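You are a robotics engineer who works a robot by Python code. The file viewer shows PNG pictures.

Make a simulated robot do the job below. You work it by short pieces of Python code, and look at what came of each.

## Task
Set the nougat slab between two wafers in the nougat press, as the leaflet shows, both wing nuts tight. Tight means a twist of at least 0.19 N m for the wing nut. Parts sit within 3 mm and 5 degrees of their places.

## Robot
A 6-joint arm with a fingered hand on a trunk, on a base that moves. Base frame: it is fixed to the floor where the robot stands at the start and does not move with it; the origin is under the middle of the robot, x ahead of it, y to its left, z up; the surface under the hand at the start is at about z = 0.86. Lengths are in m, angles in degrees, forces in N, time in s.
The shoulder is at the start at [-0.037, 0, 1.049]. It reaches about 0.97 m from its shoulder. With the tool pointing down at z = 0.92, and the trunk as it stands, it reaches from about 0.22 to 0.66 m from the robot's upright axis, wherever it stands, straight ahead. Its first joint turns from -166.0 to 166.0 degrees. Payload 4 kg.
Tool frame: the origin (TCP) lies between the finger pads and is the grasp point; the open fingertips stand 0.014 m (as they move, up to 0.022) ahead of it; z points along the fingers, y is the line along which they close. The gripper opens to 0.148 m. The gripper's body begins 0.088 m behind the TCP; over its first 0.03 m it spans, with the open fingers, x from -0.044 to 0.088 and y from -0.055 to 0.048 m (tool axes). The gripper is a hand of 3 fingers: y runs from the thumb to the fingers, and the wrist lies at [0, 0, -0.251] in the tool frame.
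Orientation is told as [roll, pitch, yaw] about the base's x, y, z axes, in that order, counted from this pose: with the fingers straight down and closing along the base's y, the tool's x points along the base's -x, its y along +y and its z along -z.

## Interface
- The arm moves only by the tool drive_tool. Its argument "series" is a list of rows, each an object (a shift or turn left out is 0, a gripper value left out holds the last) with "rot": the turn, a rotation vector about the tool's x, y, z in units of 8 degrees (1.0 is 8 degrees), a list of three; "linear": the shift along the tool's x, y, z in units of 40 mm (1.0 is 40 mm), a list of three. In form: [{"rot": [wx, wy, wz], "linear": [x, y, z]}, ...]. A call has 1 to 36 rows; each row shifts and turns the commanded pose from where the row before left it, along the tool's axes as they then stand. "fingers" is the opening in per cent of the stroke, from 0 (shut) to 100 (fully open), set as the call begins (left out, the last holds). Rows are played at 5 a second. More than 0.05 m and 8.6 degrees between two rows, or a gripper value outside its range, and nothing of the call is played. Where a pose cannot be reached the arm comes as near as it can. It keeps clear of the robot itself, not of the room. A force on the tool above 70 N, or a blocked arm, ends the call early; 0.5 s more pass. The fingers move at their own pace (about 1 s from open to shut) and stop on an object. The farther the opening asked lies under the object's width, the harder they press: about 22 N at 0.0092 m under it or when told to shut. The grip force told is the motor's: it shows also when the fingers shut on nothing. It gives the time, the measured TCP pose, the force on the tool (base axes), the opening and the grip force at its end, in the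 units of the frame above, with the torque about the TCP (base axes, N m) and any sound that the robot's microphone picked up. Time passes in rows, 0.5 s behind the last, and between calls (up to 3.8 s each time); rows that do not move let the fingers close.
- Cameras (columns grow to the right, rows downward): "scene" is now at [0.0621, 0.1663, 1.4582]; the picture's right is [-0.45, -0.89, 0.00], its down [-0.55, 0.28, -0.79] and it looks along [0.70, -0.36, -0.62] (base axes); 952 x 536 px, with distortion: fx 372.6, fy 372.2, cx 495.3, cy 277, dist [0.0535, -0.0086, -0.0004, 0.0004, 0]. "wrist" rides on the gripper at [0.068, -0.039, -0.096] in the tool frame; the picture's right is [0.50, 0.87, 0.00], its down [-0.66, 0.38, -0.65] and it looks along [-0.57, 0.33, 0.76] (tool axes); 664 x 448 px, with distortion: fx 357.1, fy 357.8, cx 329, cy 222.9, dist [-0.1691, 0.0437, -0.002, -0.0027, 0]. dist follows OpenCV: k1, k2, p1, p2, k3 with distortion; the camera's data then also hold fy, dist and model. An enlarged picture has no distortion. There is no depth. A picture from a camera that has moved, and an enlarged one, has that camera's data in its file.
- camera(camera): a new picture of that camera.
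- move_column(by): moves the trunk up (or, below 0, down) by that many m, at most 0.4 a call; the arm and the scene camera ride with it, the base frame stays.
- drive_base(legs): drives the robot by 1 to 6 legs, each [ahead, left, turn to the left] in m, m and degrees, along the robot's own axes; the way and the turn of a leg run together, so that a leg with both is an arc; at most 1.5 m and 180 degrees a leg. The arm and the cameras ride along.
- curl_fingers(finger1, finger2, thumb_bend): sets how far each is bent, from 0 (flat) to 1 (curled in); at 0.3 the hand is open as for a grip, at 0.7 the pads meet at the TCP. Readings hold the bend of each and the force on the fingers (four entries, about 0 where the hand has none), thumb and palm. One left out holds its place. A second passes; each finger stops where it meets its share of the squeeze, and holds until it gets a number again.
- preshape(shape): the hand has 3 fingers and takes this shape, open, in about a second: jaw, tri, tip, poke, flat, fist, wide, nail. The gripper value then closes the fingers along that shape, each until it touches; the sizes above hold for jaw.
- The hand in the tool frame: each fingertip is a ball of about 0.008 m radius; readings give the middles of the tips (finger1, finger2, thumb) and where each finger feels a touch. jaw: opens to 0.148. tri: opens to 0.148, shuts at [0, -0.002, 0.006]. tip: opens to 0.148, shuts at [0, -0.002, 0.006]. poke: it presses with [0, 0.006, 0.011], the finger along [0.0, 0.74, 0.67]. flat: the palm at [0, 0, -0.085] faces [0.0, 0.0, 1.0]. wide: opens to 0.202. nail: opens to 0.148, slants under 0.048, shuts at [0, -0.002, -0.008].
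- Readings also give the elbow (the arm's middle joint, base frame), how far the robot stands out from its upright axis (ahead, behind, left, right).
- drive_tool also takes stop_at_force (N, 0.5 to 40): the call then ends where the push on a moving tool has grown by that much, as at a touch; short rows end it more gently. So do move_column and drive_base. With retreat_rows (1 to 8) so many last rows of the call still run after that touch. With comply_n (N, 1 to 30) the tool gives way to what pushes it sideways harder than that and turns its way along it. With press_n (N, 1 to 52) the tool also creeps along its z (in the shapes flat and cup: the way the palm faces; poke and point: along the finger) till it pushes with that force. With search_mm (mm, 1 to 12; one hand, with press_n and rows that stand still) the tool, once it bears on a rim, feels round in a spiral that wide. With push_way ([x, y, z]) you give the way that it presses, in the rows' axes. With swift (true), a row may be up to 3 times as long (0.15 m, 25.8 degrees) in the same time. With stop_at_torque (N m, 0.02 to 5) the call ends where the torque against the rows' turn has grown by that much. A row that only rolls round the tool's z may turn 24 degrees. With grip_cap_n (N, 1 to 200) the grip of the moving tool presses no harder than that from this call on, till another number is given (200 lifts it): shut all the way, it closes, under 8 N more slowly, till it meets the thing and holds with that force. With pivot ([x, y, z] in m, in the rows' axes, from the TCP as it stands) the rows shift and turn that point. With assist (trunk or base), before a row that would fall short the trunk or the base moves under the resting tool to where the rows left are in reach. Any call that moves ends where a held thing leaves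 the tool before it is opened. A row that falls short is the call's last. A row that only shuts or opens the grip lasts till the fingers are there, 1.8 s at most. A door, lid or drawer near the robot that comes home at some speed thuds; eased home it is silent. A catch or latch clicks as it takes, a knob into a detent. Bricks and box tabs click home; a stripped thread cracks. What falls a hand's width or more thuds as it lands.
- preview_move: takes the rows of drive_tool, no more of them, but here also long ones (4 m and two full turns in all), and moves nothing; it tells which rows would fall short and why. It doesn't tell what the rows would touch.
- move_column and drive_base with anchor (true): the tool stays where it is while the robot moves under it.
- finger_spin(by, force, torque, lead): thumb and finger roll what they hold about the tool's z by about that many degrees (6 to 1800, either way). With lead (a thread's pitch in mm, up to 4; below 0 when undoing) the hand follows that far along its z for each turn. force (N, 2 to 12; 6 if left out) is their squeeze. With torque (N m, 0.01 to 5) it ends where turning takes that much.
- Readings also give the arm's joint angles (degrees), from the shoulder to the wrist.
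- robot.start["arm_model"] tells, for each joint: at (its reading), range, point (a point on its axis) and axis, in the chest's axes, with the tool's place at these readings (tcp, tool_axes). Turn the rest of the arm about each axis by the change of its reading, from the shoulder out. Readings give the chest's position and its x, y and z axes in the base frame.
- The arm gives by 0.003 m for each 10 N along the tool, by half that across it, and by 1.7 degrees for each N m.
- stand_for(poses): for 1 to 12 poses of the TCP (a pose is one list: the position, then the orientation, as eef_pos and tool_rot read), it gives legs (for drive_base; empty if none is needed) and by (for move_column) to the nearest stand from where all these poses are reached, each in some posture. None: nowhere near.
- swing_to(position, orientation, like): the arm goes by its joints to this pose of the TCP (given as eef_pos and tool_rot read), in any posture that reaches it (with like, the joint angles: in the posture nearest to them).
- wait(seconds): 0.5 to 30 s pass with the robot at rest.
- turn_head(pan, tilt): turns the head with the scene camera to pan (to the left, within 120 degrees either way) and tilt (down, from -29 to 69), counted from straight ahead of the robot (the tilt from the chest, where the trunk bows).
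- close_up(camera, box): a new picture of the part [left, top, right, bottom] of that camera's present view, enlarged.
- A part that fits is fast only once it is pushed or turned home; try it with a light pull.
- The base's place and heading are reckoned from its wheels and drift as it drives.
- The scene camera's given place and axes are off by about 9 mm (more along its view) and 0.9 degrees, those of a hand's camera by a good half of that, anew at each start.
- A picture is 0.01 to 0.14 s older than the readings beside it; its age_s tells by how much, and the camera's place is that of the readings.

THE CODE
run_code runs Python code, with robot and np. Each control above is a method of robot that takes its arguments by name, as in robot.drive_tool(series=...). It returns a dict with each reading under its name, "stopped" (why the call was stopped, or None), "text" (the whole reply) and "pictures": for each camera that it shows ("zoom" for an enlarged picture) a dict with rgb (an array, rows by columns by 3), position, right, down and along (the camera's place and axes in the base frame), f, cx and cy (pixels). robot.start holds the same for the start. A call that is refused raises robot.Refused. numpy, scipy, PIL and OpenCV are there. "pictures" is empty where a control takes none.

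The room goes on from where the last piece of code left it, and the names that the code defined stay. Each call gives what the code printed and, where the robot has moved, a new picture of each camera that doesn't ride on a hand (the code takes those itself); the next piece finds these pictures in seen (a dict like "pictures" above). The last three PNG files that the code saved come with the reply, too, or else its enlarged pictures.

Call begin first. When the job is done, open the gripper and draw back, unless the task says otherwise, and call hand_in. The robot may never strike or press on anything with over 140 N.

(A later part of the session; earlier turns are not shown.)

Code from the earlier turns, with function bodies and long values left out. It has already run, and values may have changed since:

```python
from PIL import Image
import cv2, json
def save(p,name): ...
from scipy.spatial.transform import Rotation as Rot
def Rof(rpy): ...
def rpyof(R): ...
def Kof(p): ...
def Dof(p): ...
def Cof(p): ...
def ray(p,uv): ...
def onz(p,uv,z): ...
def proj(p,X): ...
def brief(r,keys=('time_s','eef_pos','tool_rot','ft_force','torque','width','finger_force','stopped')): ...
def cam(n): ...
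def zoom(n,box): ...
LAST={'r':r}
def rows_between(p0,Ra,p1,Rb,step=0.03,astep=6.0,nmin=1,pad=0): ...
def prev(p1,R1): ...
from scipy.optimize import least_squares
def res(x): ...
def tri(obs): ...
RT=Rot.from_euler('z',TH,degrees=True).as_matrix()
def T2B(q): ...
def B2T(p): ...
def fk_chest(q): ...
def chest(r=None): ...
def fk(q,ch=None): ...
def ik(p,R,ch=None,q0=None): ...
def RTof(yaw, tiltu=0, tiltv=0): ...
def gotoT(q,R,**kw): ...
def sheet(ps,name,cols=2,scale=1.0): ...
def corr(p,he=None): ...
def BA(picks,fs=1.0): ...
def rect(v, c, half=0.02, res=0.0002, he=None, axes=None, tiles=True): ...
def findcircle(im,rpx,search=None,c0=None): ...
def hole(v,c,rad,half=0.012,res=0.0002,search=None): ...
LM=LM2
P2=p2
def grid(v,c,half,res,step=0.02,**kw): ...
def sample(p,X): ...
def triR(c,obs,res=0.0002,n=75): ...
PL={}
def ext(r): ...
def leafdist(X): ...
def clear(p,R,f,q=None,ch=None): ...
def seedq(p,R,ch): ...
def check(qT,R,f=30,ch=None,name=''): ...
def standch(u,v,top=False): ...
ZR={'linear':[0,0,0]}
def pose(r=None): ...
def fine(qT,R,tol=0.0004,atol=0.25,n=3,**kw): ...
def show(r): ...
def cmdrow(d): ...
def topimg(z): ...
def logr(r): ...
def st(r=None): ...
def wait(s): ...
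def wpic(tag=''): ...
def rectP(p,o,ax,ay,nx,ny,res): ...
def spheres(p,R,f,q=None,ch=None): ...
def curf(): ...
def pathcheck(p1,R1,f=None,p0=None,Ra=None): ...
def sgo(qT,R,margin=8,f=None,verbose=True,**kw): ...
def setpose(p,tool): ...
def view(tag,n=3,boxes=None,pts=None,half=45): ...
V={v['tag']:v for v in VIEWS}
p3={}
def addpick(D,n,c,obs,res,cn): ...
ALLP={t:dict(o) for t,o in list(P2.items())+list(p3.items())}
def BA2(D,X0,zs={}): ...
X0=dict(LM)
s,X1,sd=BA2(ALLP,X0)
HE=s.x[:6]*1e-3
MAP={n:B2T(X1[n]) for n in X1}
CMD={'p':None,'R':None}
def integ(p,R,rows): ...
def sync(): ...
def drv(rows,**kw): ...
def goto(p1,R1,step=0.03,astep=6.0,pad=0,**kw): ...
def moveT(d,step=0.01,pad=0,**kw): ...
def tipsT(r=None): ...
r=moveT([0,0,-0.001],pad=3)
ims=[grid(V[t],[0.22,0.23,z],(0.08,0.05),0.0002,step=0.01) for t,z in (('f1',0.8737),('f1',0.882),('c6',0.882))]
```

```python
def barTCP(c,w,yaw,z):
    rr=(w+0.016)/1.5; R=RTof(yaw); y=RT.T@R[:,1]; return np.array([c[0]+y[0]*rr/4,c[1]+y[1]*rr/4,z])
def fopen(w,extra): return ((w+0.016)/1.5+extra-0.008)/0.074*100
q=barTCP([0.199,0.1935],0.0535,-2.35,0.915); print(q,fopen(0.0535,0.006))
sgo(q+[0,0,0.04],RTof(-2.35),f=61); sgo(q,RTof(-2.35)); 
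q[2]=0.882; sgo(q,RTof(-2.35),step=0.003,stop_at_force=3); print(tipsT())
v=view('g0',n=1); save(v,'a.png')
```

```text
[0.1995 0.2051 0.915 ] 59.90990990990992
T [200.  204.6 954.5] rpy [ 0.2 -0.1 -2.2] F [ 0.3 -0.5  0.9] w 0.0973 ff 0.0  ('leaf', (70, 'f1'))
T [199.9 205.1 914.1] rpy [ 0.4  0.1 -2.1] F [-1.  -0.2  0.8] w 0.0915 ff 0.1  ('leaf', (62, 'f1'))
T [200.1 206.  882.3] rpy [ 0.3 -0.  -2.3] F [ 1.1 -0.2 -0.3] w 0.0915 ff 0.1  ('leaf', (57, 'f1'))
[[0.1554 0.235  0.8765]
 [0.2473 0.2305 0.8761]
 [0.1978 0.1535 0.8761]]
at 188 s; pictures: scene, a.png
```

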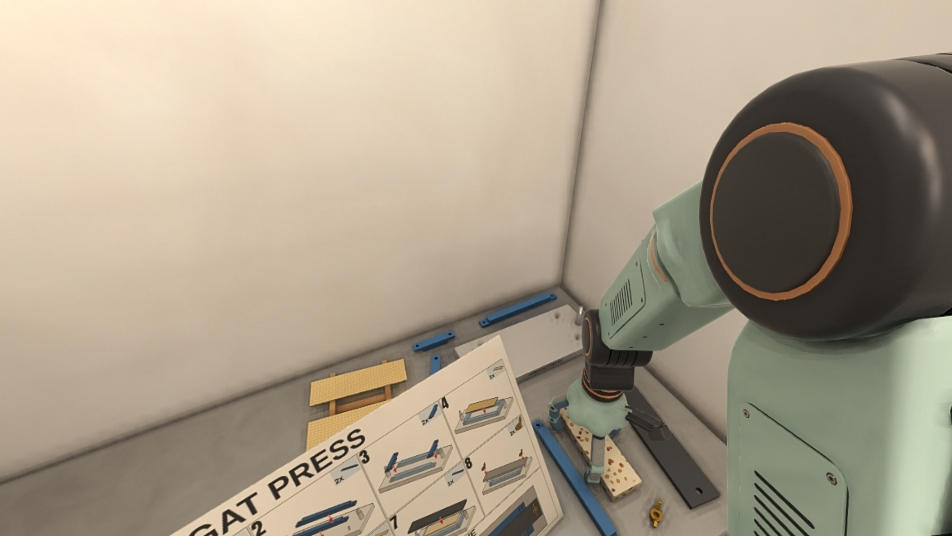

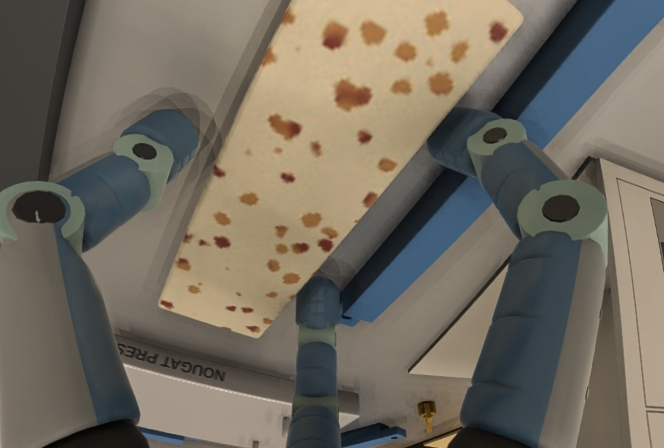

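```python
F0=np.array(wait(1.5)['ft_force']); print(pose())
r=drv([ZR]*8,fingers=0,grip_cap_n=7); print(pose(),r['finger forces'],r['fingertips']); print(tipsT())
r=wait(1); print(pose(),r['finger forces'])
r=moveT([0,0,0.005],step=0.002,pad=2); r=wait(1.5); print(pose(),r['finger forces'],r['fingertips'],np.array(r['ft_force'])-F0, r['torque'])
v=view('g1',n=1); save(v,'a.png')
```

```text
T [200.2 206.  882.3] rpy [ 0.3 -0.  -2.3] F [-0.1 -0.1  0. ] w 0.0915 ff 0.1 
T [200.1 206.  882.3] rpy [ 0.3 -0.  -2.2] F [-0.1  1.5 -0.9] w 0.0717 ff 0.1  [1.9, 0.0, 0.1, 0.1, 1.3, 0.1] [[0.0283, 0.0178, 0.0072], [-0.0386, 0.0219, 0.0051], [-0.0007, -0.051, 0.0063]]
[[0.1725 0.2249 0.8752]
 [0.2395 0.2265 0.8773]
 [0.1989 0.1551 0.8757]]
T [200.1 206.1 882.3] rpy [ 0.3 -0.  -2.3] F [-0.7  0.7  1. ] w 0.0706 ff 0.0  [2.4, 0.1, 0.1, 0.0, 1.8, 0.1]
T [199.5 205.6 885.6] rpy [ 0.4  0.1 -2.2] F [ 0.7 -0.5 -2.6] w 0.0622 ff 7.6  [7.8, 0.0, 0.1, 0.0, 7.7, 0.1] [[0.0026, 0.0111, 0.0053], [-0.0281, 0.0166, 0.0038], [-0.0001, -0.0579, 0.0059]] [ 0.9 -0.3 -2.6] [0.04, 0.03, -0.03]
at 197 s; pictures: scene, a.png
```

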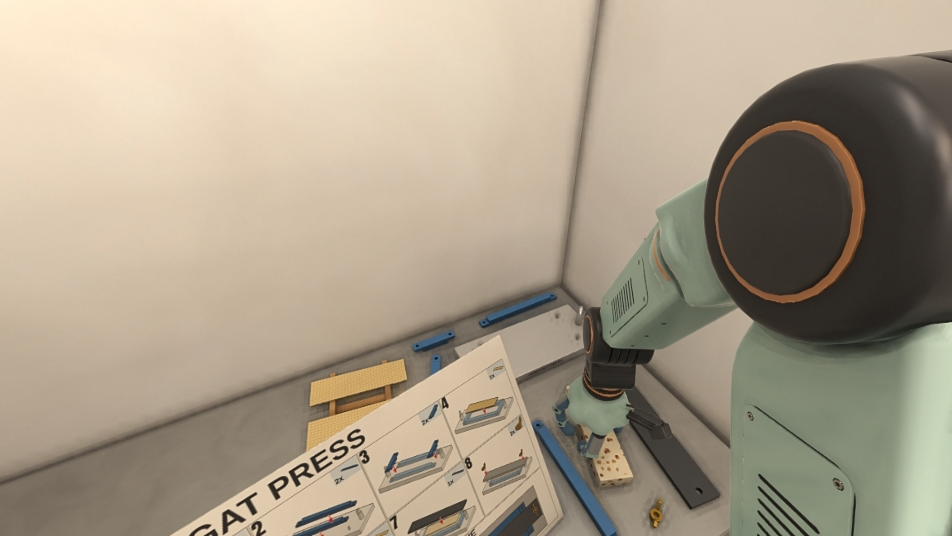

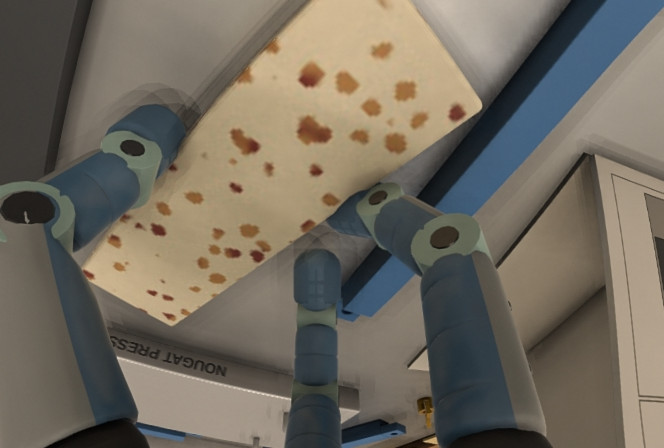

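```python
print(LAST['r']['text'])
im=grid(V['g1'],[0.2,0.19,0.886],(0.12,0.1),0.0003,step=0.02)
for t in tipsT(): cv2.circle(im,(int(333-(t[1]-0.19)/0.0003),int(400-(t[0]-0.2)/0.0003)),27,(255,0,0),1)
im0=grid(V['g0'],[0.2,0.19,0.8825],(0.12,0.1),0.0003,step=0.02)
for t in tipsT(V['g0']['r']): cv2.circle(im0,(int(333-(t[1]-0.19)/0.0003),int(400-(t[0]-0.2)/0.0003)),27,(255,0,0),1)
sheet([im0,im],'a.png')
save(zoom('scene',[500,370,720,520]),'b.png')
```

```text
time_s: 196.5
eef_pos: [0.6055, -0.2629, 0.8851]
tool_rot: [0.4, 0.1, 7.9]
ft_force: [0.8, -0.4, -2.6]
mean force: [-0.15, 0.25, -1.9]
torque: [0.04, 0.03, -0.03]
width: 0.0622
finger_force: 7.6
shape: jaw
bend: [0.7, 0.58, 0.45]
finger forces: [7.8, 0.0, 0.1, 0.0, 7.7, 0.1]
fingertips: [[0.0026, 0.0111, 0.0053], [-0.0281, 0.0166, 0.0038], [-0.0001, -0.0579, 0.0059]]
touch: [[0.0057, 0.0057, 0.0051], -, [-0.0021, -0.0529, 0.0038]]
joint angles: [22.1, 8.7, 0.0, 133.7, 8.1, 29.1, -116.9]
elbow: [0.4141, -0.2054, 1.423]
trunk travel left (down, up): [-0.229, 0.088]
robot x, y, heading: [0.2982, -0.1907, 9.9]
stands out: [0.359, 0.301, 0.363, 0.26]
chest position: [0.236, -0.203, 1.0802]
chest axes: [[0.9715, 0.1683, -0.1669], [-0.1707, 0.9853, 0.0], [0.1644, 0.0285, 0.986]]
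head pan, tilt: [-27.1, 37.9]
at 197 s; pictures: a.png, b.png
```

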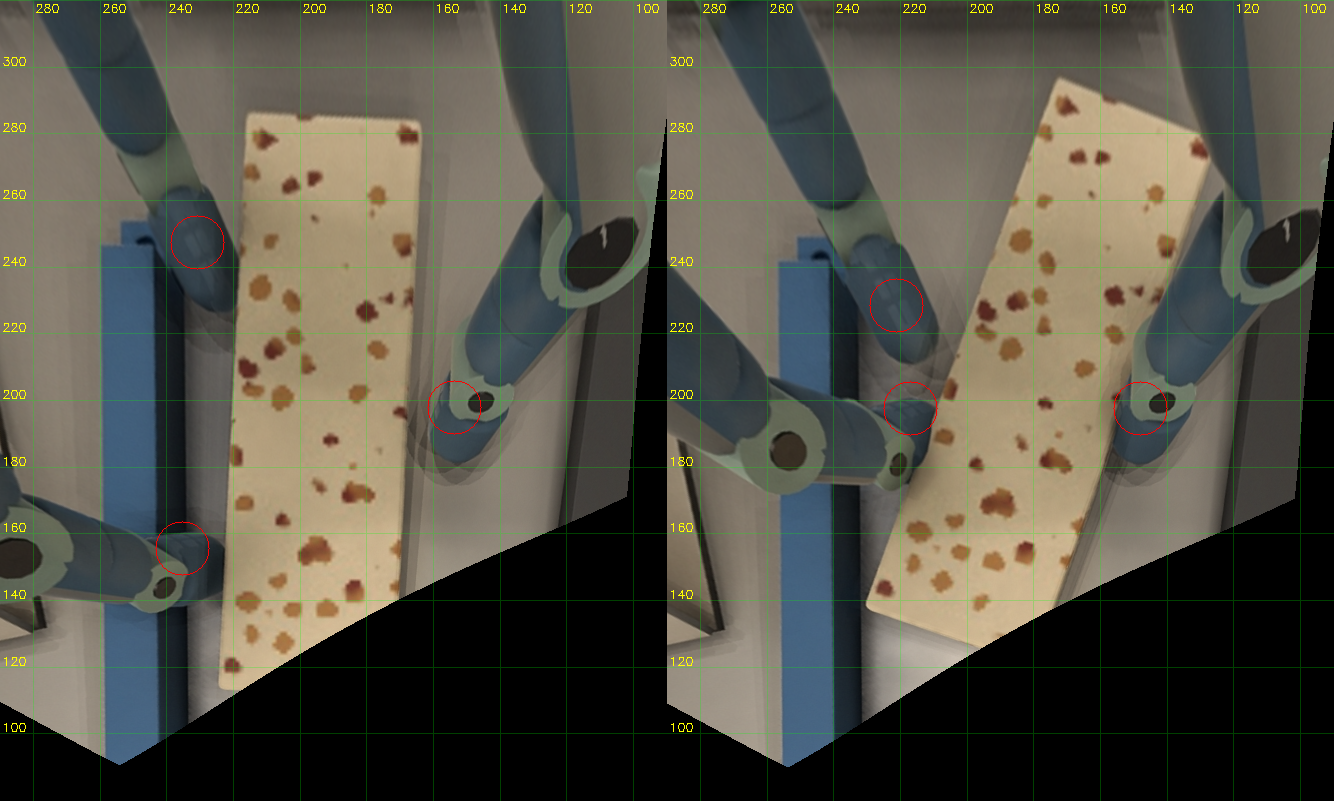

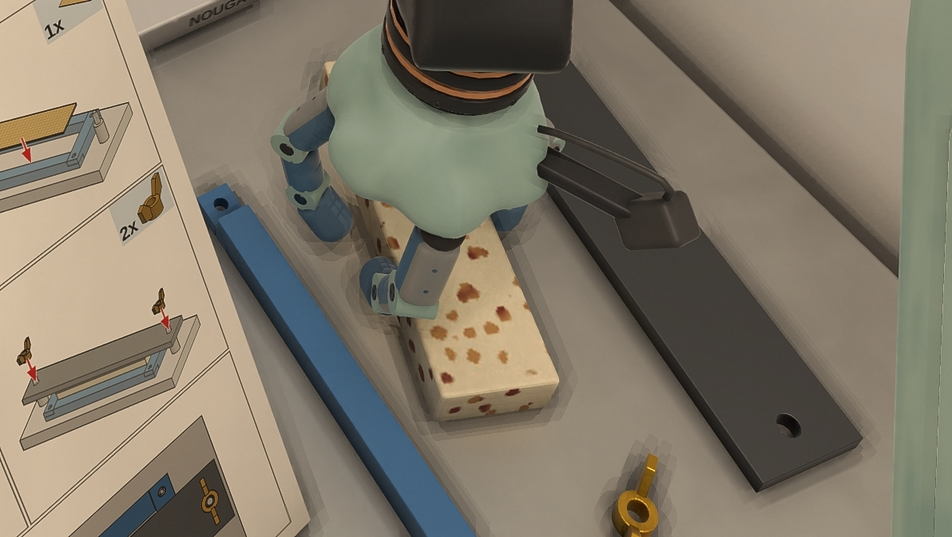

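```python
r=moveT([0,0,0.003],step=0.002,pad=1); print(pose())
c=np.array([0.209,0.178,0]); p=B2T(CMD['p']); Rz=Rot.from_euler('z',17.7,degrees=True).as_matrix()
q=np.array([0.2,0.172,0])+Rz@(p-c); print(q)
sgo(q,RT@Rz@RT.T@CMD['R'],step=0.003,astep=2)
r=wait(1); print(pose(),r['mean force'],r['finger forces'],r['fingertips'])
r=moveT([0,0,-0.010],step=0.0008,stop_at_force=2.5); r=wait(1); print(pose(),r['mean force'],r['finger forces'],r['fingertips'])
v=view('g2',n=1); Image.fromarray(grid(v,[0.2,0.19,0.8825],(0.12,0.1),0.0003,step=0.02)).save('a.png')
```

```text
T [198.3 205.7 889.1] rpy [ 0.4  0.1 -2.2] F [-1.2 -0.4 -2.3] w 0.0622 ff 6.7 
[0.1825 0.1952 0.8896]
T [183.  196.7 890.8] rpy [ 0.2  0.1 15.1] F [-0.1  0.2 -1.4] w 0.0621 ff 6.8  ('leaf', (65, 'palm'))
T [183.  196.7 890.8] rpy [ 0.2  0.1 15.1] F [-0.4 -0.3 -2.3] w 0.0621 ff 7.0  [-0.1, -0.03, -2.04] [7.9, 0.1, 0.0, 0.0, 8.0, 0.1] [[0.0021, 0.011, 0.0051], [-0.0281, 0.0166, 0.0038], [-0.0001, -0.0579, 0.0059]]
STOPPED stopped in row 11: the force on the tool changed by as much as was ask
T [181.6 195.3 883.2] rpy [ 0.1  0.2 15.1] F [ 0.1  1.  -0.9] w 0.0617 ff 7.3  [-0.01, 0.29, -1.12] [7.9, 0.0, 0.1, 0.0, 7.5, 0.0] [[0.0021, 0.011, 0.0051], [-0.0281, 0.0166, 0.0038], [-0.0001, -0.0579, 0.0059]]
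at 204 s; pictures: scene, a.png
```

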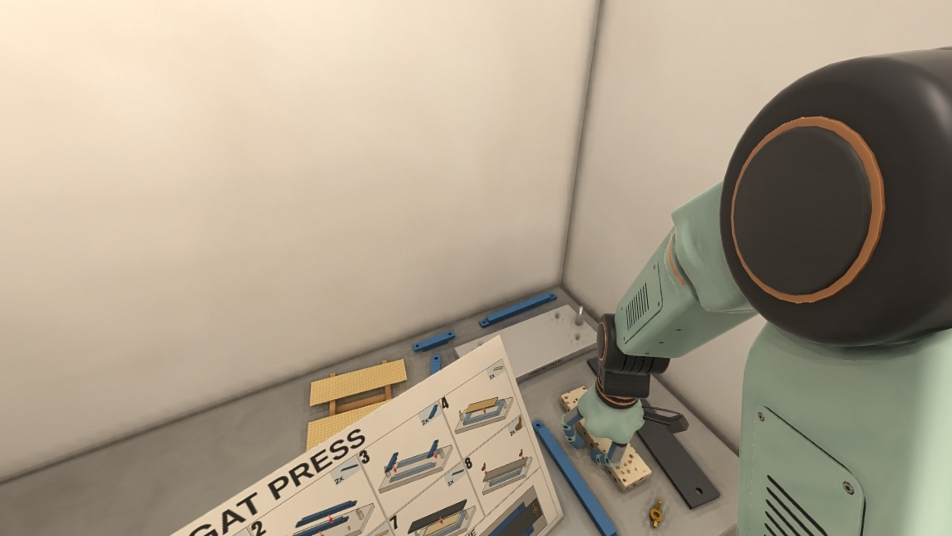

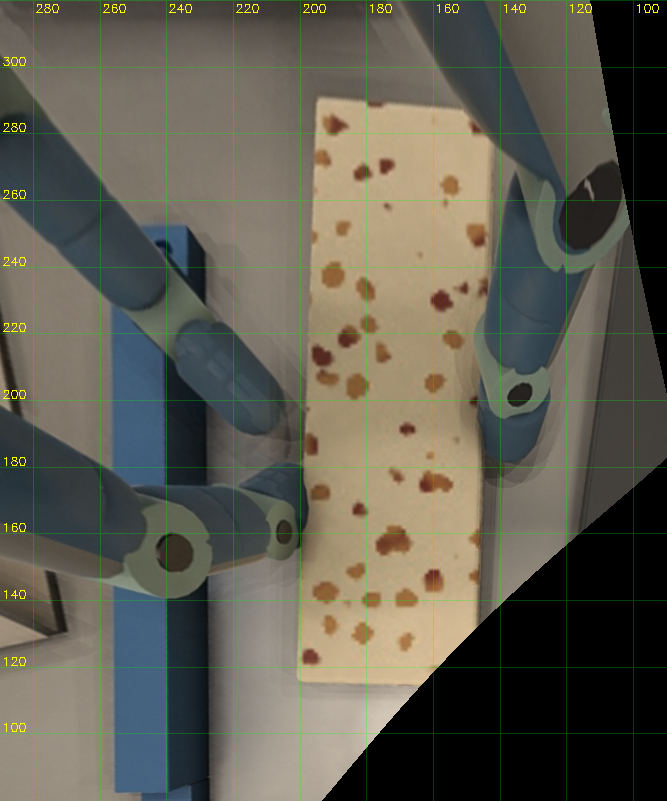

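```python
def curl(**kw): return logr(robot.curl_fingers(**kw))
r=moveT([0,0,-0.0006],pad=1)
r=curl(thumb_bend=0.40,finger1=0.6); print(pose(),r['bend'],r['finger forces'],r['fingertips'])
r=moveT([0,0,0.04],step=0.004,stop_at_force=3); print(pose(),r['finger forces'])
sgo([0.2,0.18,0.97],RTof(-10),f=100)
v=view('g3',n=2); Image.fromarray(grid(v,[0.2,0.19,0.8825],(0.12,0.1),0.0003,step=0.02)).save('a.png')
```

```text
T [182.4 195.4 882.4] rpy [ 0.1  0.2 15.2] F [ 0.1  0.3 -0.1] w 0.0669 ff 0.3  [0.67, 0.58, 0.4] [0.6, 0.1, 0.1, 0.0, 0.1, 0.0] [[0.008, 0.013, 0.0037], [-0.0281, 0.0166, 0.0038], [0.0, -0.0681, 0.0065]]
T [181.  196.1 923. ] rpy [ 0.1  0.2 15.1] F [-0.6 -0.2 -0.4] w 0.0671 ff 0.1  [0.1, 0.0, 0.0, 0.1, 0.1, 0.0]
T [200.6 178.8 968.7] rpy [ 0.1 -0.  -9.8] F [-0.3 -0.8 -0.5] w 0.1476 ff 0.1  ('leaf', (76, 'f2'))
at 210 s; pictures: scene, a.png
```

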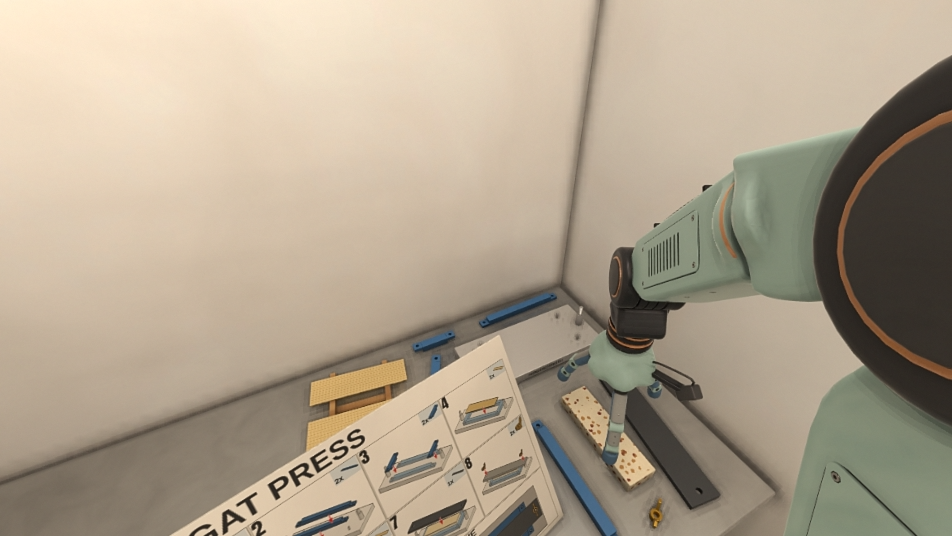

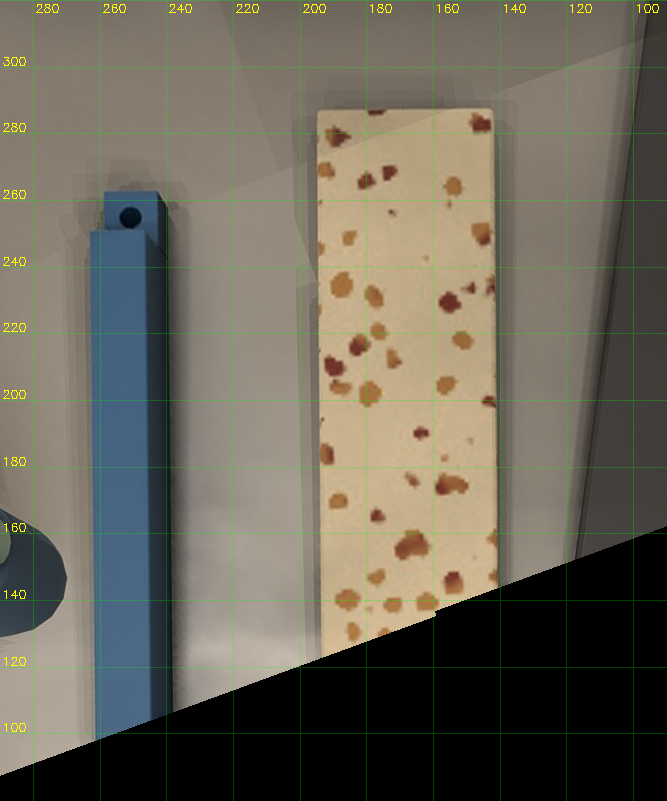

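```python
print(LAST['r']['fingertips'])
def polar(r=None):
    t=np.array((r or LAST['r'])['fingertips']); az=np.radians([30,150,270]); return 'r %s lat %s z %s bend %s f %s'%(np.round((t[:,0]*np.cos(az)+t[:,1]*np.sin(az))*1000,1),np.round((-t[:,0]*np.sin(az)+t[:,1]*np.cos(az))*1000,1),np.round(t[:,2]*1000,1),(r or LAST['r'])['bend'],np.array((r or LAST['r'])['finger forces'])[[0,1,4]])
print(polar())
for b in (0.45,0.5,0.55,0.6,0.62,0.65,0.6,0.5):
    r=curl(finger1=b,finger2=b,thumb_bend=b); print(b,polar())
for f in (60,30,25,20,25):
    r=drv([ZR]*6,fingers=f,grip_cap_n=200); print(f,polar(),r['width'])
for sh in ('tri','tip','nail','jaw'):
    r=logr(robot.preshape(shape=sh)); print(sh,polar(),r['width'])
    r=drv([ZR]*6,fingers=25); print(sh,polar(),r['width'],r['fingertips'])
save(wpic(),'a.png')
```

```text
[[0.0711, 0.0414, 0.0068], [-0.0716, 0.0405, 0.0053], [0.0005, -0.0823, 0.0066]]
r [82.3 82.3 82.3] lat [0.3 0.7 0.5] z [6.8 5.3 6.6] bend [0.3, 0.3, 0.3] f [0. 0. 0.]
0.45 r [72.8 74.  81.3] lat [-0.  -0.1 -0.5] z [7.  8.1 6.3] bend [0.35, 0.34, 0.31] f [0.1 0.  0. ]
0.5 r [60.7 58.9 67.9] lat [-0.1 -0.5  0.4] z [10.3  8.4  9.5] bend [0.41, 0.42, 0.35] f [0.1 0.  0. ]
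0.55 r [43.1 40.9 45.9] lat [-0.4 -0.2 -0.6] z [9.4 8.  9.4] bend [0.51, 0.52, 0.55] f [0. 0. 0.]
0.6 r [27.9 26.9 26.1] lat [ 0.1 -0.8  0. ] z [5.7 5.7 5.5] bend [0.59, 0.6, 0.6] f [0. 0. 0.]
0.62 r [23.2 22.8 22.6] lat [ 0.4  0.7 -0.1] z [5.6 6.4 5.7] bend [0.62, 0.62, 0.62] f [0. 0. 0.]
0.65 r [17.7 17.4 16.7] lat [-0.2 -0.2 -0.2] z [5.3 6.  6.1] bend [0.64, 0.65, 0.65] f [0.  0.1 0. ]
0.6 r [25.5 25.4 26. ] lat [ 0.4 -0.2  0. ] z [6.3 6.3 6.1] bend [0.6, 0.61, 0.6] f [0.1 0.1 0.1]
0.5 r [36.3 37.2 43.4] lat [-0.7 -0.8 -0.4] z [6.1 6.7 5.4] bend [0.55, 0.54, 0.5] f [0.  0.  0.1]
60 r [51.6 52.  51.9] lat [-0.2 -0.8  0.4] z [6.1 6.8 6.4] bend [0.46, 0.46, 0.46] f [0.  0.1 0. ] 0.0884
30 r [30.  29.2 30. ] lat [0.1 0.1 0.5] z [6.  6.1 5.9] bend [0.58, 0.58, 0.58] f [0. 0. 0.] 0.0436
25 r [26.3 26.9 27.1] lat [ 0.8 -0.  -0.2] z [6.2 5.7 6. ] bend [0.6, 0.6, 0.6] f [0. 0. 0.] 0.0365
20 r [23.  22.3 23.1] lat [-0.5 -0.   0.5] z [5.6 6.  5.9] bend [0.62, 0.62, 0.62] f [0. 0. 0.] 0.0288
25 r [26.  26.8 26.8] lat [ 0.4 -0.1  0. ] z [5.5 6.  6.2] bend [0.6, 0.6, 0.6] f [0.  0.  0.1] 0.0369
tri r [80.6 80.6 81. ] lat [ 1.2 -0.1  0.6] z [6.9 7.  7. ] bend [0.3, 0.31, 0.32] f [0. 0. 0.] 0.1411
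tri r [26.2 26.1 27.7] lat [-0.1 -0.   0.1] z [6.  5.7 5.6] bend [0.6, 0.6, 0.6] f [0.1 0.  0. ] 0.0362 [[0.0228, 0.013, 0.006], [-0.0226, 0.0131, 0.0057], [0.0001, -0.0277, 0.0056]]
tip r [80.1 80.9 81. ] lat [-0.1  0.4 -0.2] z [6.2 7.  5.8] bend [0.31, 0.3, 0.32] f [0. 0. 0.] 0.1404
tip r [26.3 26.5 26.6] lat [-0.6  0.4 -0.2] z [6.4 6.  6.5] bend [0.6, 0.6, 0.6] f [0.1 0.1 0.1] 0.0364 [[0.0231, 0.0126, 0.0064], [-0.0232, 0.0129, 0.006], [-0.0002, -0.0266, 0.0065]]
nail r [80.6 81.5 81.3] lat [ 0.4  0.7 -0.4] z [7.4 6.8 6.3] bend [0.3, 0.31, 0.32] f [0.  0.  0.1] 0.1413
nail r [27.  27.1 25.4] lat [-0.3  0.2  0.4] z [-8.4 -8.8 -8.1] bend [0.65, 0.65, 0.53] f [0.1 0.1 0. ] 0.0364 [[0.0235, 0.0132, -0.0084], [-0.0236, 0.0134, -0.0088], [0.0004, -0.0254, -0.0081]]
jaw r [78.4 77.7 79.7] lat [-0.2 -0.2 -0.2] z [7.1 7.1 5.7] bend [0.32, 0.32, 0.33] f [0. 0. 0.] 0.1372
jaw r [26.9 26.6 26.8] lat [0.3 0.3 0. ] z [5.3 6.2 5.8] bend [0.6, 0.6, 0.6] f [0.  0.1 0. ] 0.0362 [[0.0232, 0.0137, 0.0053], [-0.0232, 0.013, 0.0062], [0.0, -0.0268, 0.0058]]
at 245 s; pictures: scene, a.png
```

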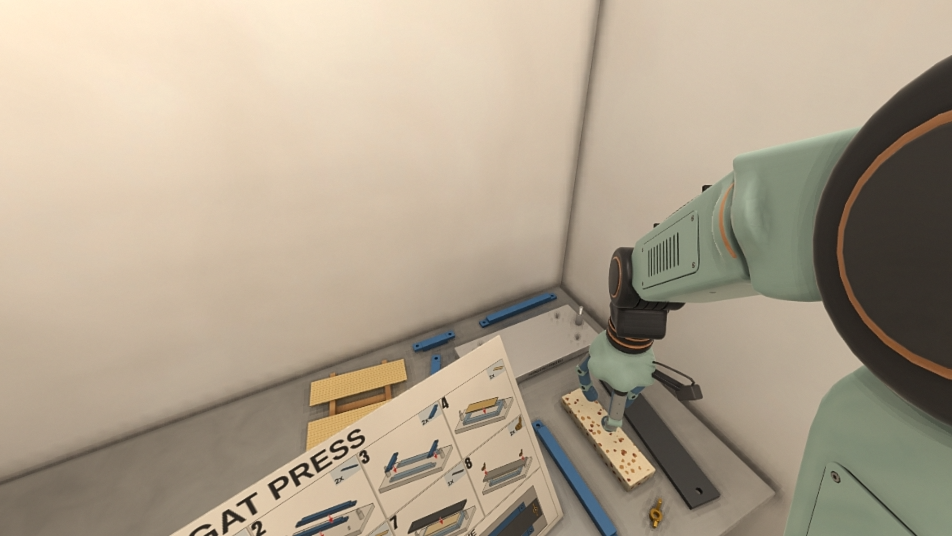

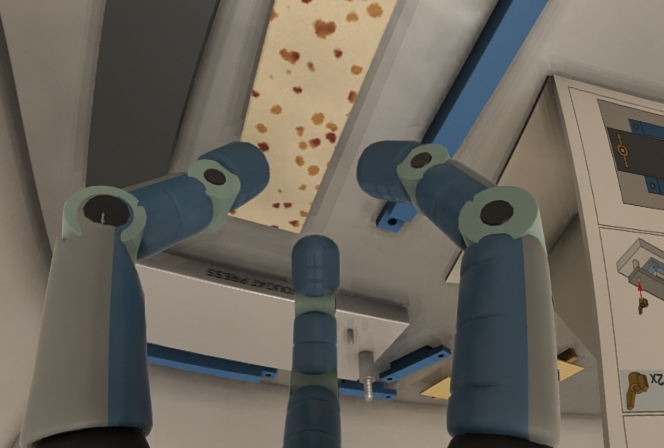

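```python
c1=(MAP['r1F']+MAP['r1N'])/2; d=MAP['r1F']-MAP['r1N']; y1=np.degrees(np.arctan2(d[1],d[0])); print(c1,y1)
q=barTCP(c1+[-0.002,0,0],0.018,y1,0.93); print(q)
sgo([q[0],0.24,0.95],RTof(y1),f=28)
sgo(q,RTof(y1),step=0.005,stop_at_force=3)
v=view('h0',n=2); 
im=grid(v,[0.2,0.25,0.8737],(0.1,0.06),0.0002,step=0.01); Image.fromarray(im).save('a.png')
sc=cam('scene'); uv=proj(sc,st()[0]+[0,0,0.05])[0]; save(zoom('scene',[uv[0]-130,uv[1]-90,uv[0]+130,uv[1]+90]),'b.png')
q[2]=0.876; check(q,RTof(y1),28)
```

```text
[0.1688 0.2573 0.8659] 0.6395583743005957
[0.1667 0.263  0.93  ]
T [167.8 238.3 948. ] rpy [-0.3 -0.2  0.5] F [-0.1  0.2 -0.3] w 0.0403 ff 0.2  ('leaf', (37, 'f2'))
T [167.5 263.4 930. ] rpy [-0.3 -0.1  0.5] F [ 0.3 -1.1 -0.2] w 0.0403 ff 0.0  ('leaf', (17, 'f2'))
 [0.167 0.263 0.876] q [  13    5  143    6   23 -109] err 0.0 {'back': (367, 'f2'), 'right': (213, 'cam'), 'leaf': (7, 'palm')}
at 248 s; pictures: scene, a.png, b.png
```

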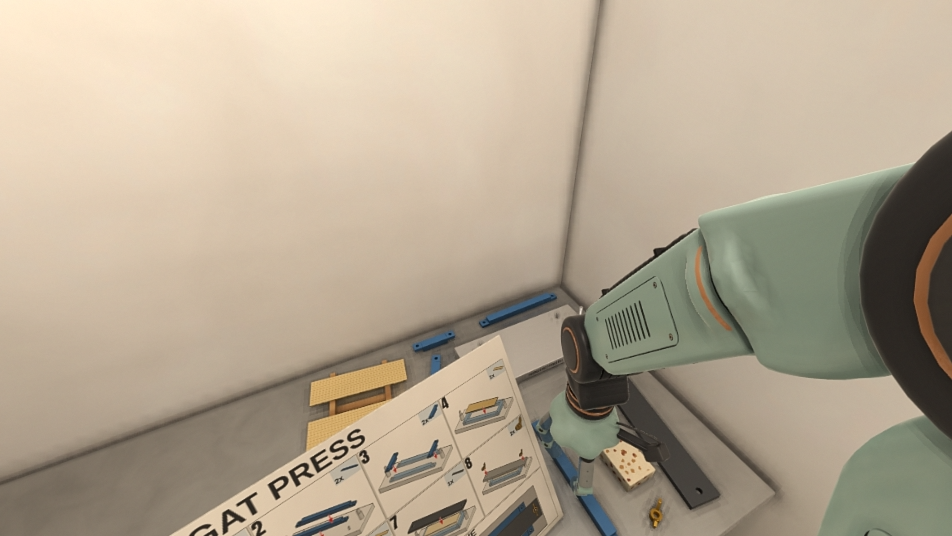

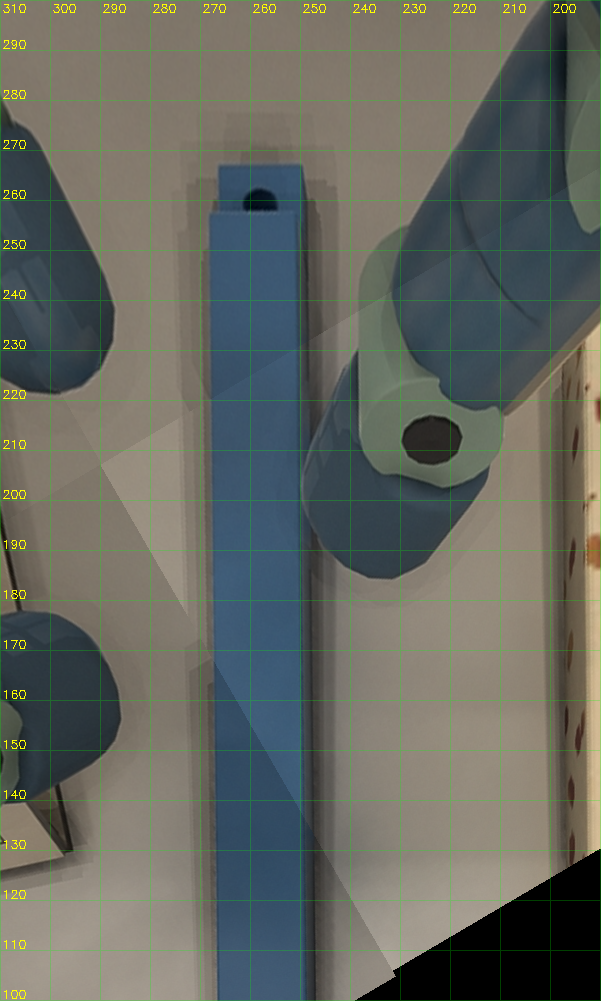

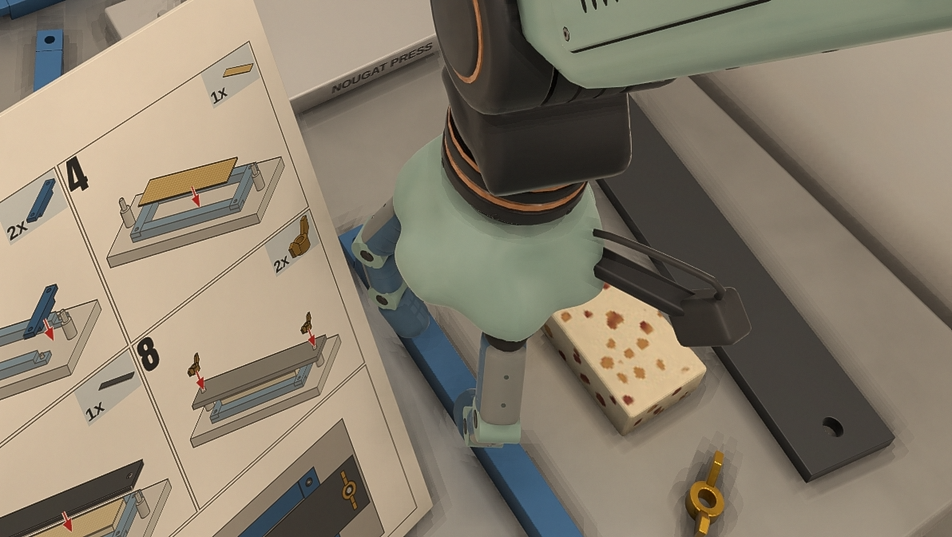

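```python
q=np.array([0.163,0.263,0.877])
sgo(q,RTof(y1),step=0.002,stop_at_force=2.5,margin=5); print(tipsT())
vb=view('h1',n=2)
for f in (22,19,16.5):
    r=drv([ZR]*4,fingers=f,grip_cap_n=12); print(f,pose(),polar())
v=view('h2',n=2)
sheet([grid(x,[0.2,0.25,0.8737],(0.09,0.05),0.0002,step=0.01) for x in (vb,v)],'a.png')
sc=cam('scene'); uv=proj(sc,st()[0]+[0,0,0.05])[0]; save(zoom('scene',[uv[0]-130,uv[1]-90,uv[0]+130,uv[1]+90]),'b.png')
```

```text
T [163.9 263.2 875.7] rpy [-0.2 -0.1  0.5] F [-0.4 -0.2 -0.8] w 0.0403 ff 0.0  ('leaf', (9, 'palm'))
[[0.1387 0.2775 0.8697]
 [0.1897 0.2785 0.8703]
 [0.1643 0.2331 0.87  ]]
22 T [164.2 263.  876.3] rpy [-0.3 -0.2  0.5] F [-0.4 -0.1  0.5] w 0.0293 ff 0.4  r [22.  20.7 21.2] lat [-0.1  0.4 -0.6] z [4.4 5.  6.5] bend [0.62, 0.63, 0.62] f [0.1 0.3 0.3]
19 T [164.4 263.1 876.3] rpy [-0.2 -0.2  0.5] F [0.1 0.1 0.3] w 0.0279 ff 1.0  r [21.3 19.7 21.2] lat [ 1.   0.1 -0.6] z [5.2 6.3 6.5] bend [0.63, 0.64, 0.62] f [0.4 0.6 1. ]
16.5 T [164.2 263.  876.3] rpy [-0.3 -0.2  0.5] F [0.4 1.2 0.8] w 0.0258 ff 3.6  r [17.6 16.1 21.5] lat [ 0.2 -0.6 -0.9] z [4.8 4.3 5.9] bend [0.65, 0.66, 0.63] f [1.5 1.9 3.2]
Traceback (most recent call last):
  File "code44", line 9, in <module>
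    sc=cam('scene'); uv=proj(sc,st()[0]+[0,0,0.05])[0]; save(zoom('scene',[uv[0]-130,uv[1]-90,uv[0]+130,uv[1]+90]),'b.png')
                                                             ~~~~^^^^^^^^^^^^^^^^^^^^^^^^^^^^^^^^^^^^^^^^^^^^^^^^^
  File "code6", line 3, in zoom
    def zoom(n,box): return robot.close_up(camera=n,box=[int(b) for b in box])['pictures']['zoom']
                            ~~~~~~~~~~~~~~^^^^^^^^^^^^^^^^^^^^^^^^^^^^^^^^^^^^
Refused: 547 is not a number from 0 to 536
at 258 s; pictures: scene, a.png
```

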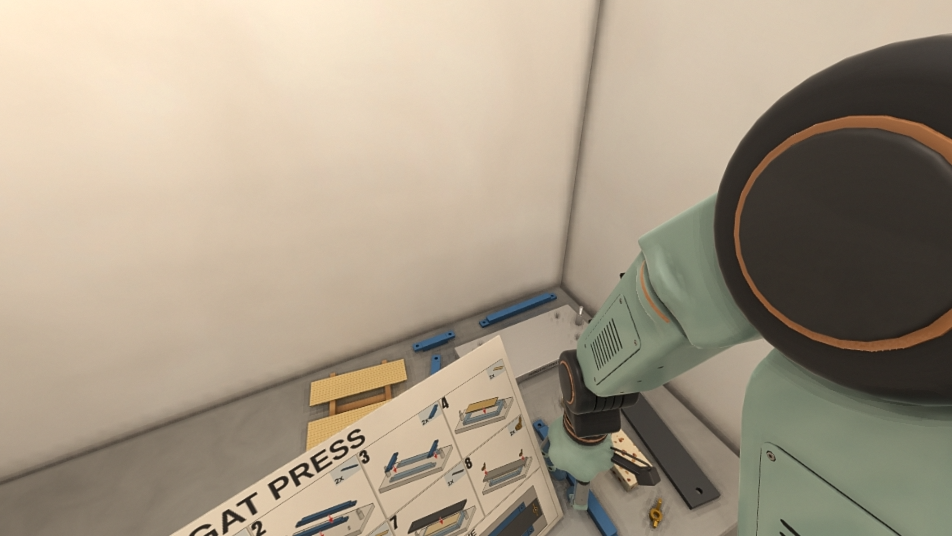

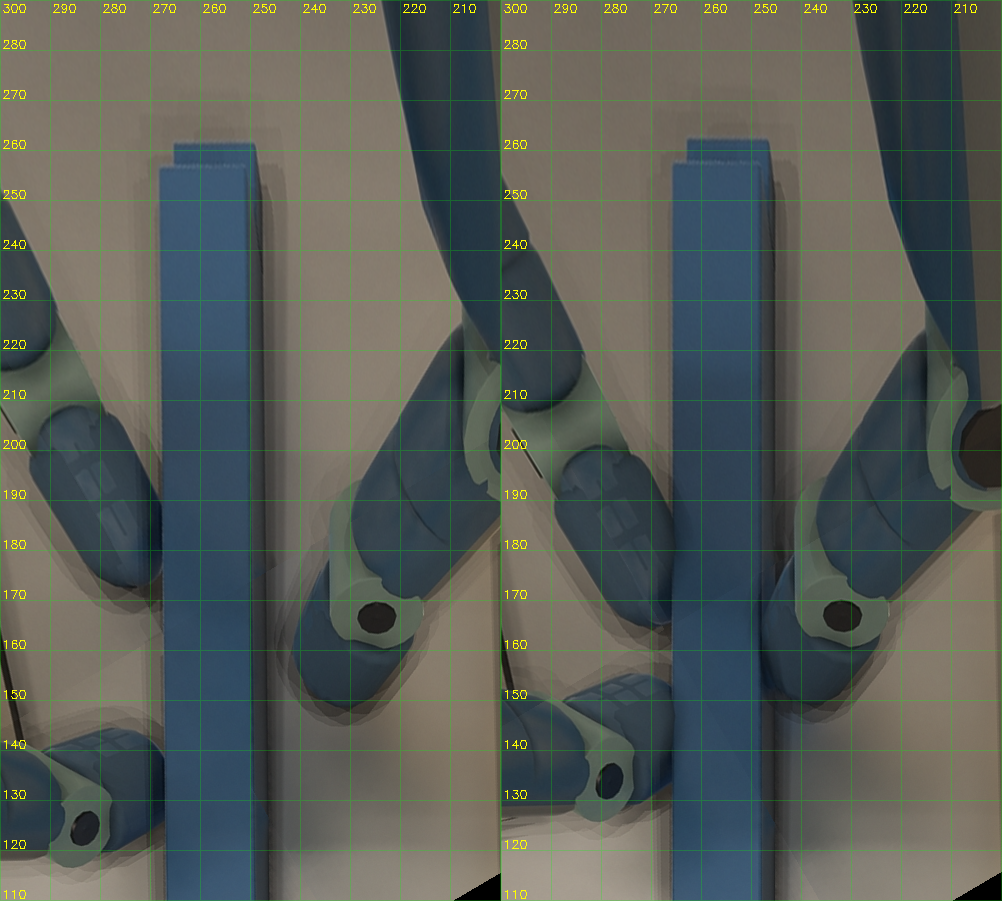

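```python
def szoom(X,hw=110):
    sc=cam('scene'); uv=proj(sc,X)[0]; hh=hw*536/952; x=np.clip(uv[0],hw,952-hw);y=np.clip(uv[1],hh,536-hh); return zoom('scene',[x-hw,y-hh,x+hw,y+hh])
r=curl(thumb_bend=0.67); print(pose(),polar())
r=wait(1.5); print(pose(),polar(),r['mean force'],r.get('touch'))
r=moveT([0,-0.002,0.006],step=0.002,pad=1); r=wait(1.5); print(pose(),polar(),r['mean force'])
v=view('h3',n=2)
sheet([grid(v,[0.2,0.25,0.8797],(0.09,0.05),0.0002,step=0.01)],'a.png',cols=1)
save(szoom(st()[0]),'b.png')
```

```text
T [164.  262.3 878.4] rpy [-0.4  0.1  0.9] F [ 0.9 -1.5  5.6] w 0.0186 ff 7.9  r [17.6 17.5 19.4] lat [ 1.9 -1.9 -0.2] z [5.6 4.7 9.7] bend [0.65, 0.66, 0.67] f [2.9 3.3 9.6]
T [164.  262.4 878.4] rpy [-0.4  0.1  0.9] F [ 0.8 -1.7  4.5] w 0.0186 ff 8.1  r [17.6 17.5 19.4] lat [ 1.9 -1.9 -0.2] z [5.6 4.7 9.7] bend [0.65, 0.66, 0.67] f [3.  3.3 9.5] [1.16, -1.76, 5.32] [[0.0154, 0.0033, 0.0057], [-0.0141, 0.0045, 0.0063], [-0.0011, -0.0159, 0.0107]]
T [163.6 261.1 882. ] rpy [-0.1  0.3  0.9] F [-0.1 -0.2 -0.7] w 0.0187 ff 6.5  r [19.  17.5 19.4] lat [ 0.5 -1.9 -0.2] z [5.4 4.7 9.7] bend [0.65, 0.65, 0.67] f [3.1 3.4 6.5] [0.1, 0.26, -0.74]
at 263 s; pictures: scene, a.png, b.png
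```

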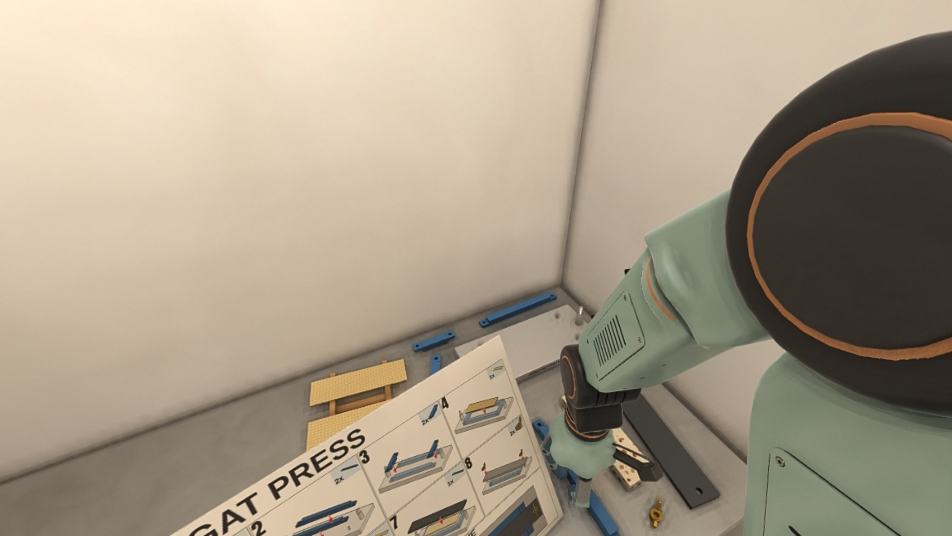

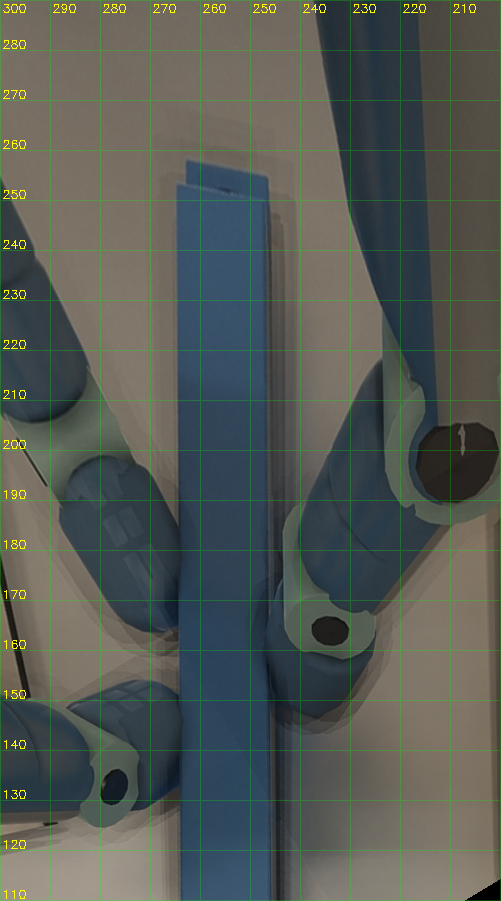

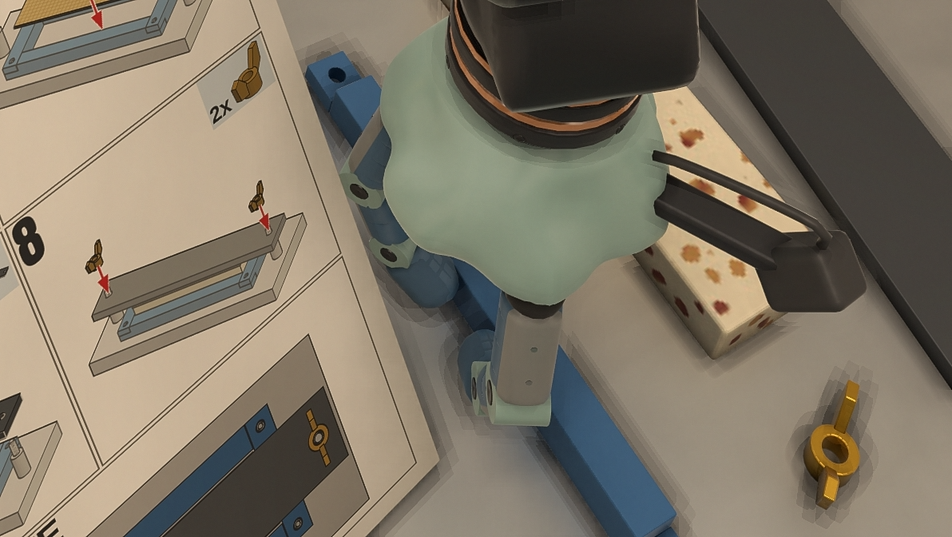

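```python
r=moveT([0,-0.012,0.0],step=0.004,pad=1)
r=moveT([0,0,-0.008],step=0.0007,stop_at_force=2); print(pose(),polar())
r=drv([ZR]*5,fingers=34); print(pose(),polar())
v=view('h4',n=2)
sheet([grid(v,[0.2,0.24,0.8737],(0.09,0.05),0.0002,step=0.01)],'a.png',cols=1)
```

```text
STOPPED stopped in row 7: the force on the tool changed by as much as was aske
T [163.6 248.9 878.5] rpy [-0.1  0.3  0.9] F [0.2 0.3 0.5] w 0.0186 ff 6.8 stopped in row 7: the force on the tool changed by as much as was asked; the commanded pose now lies on the row's line, as far along as the tool got r [19.  17.5 19.4] lat [ 0.5 -1.9 -0.2] z [5.4 4.7 9.7] bend [0.65, 0.65, 0.67] f [3.1 3.6 6.9]
T [163.7 248.9 878.5] rpy [-0.1  0.3  0.9] F [ 0.9  0.  -0.4] w 0.0493 ff 0.0  r [33.8 32.2 33.8] lat [ 0.6 -0.9 -0.1] z [6.1 6.1 6.5] bend [0.56, 0.57, 0.57] f [0. 0. 0.]
at 268 s; pictures: scene, a.png
```

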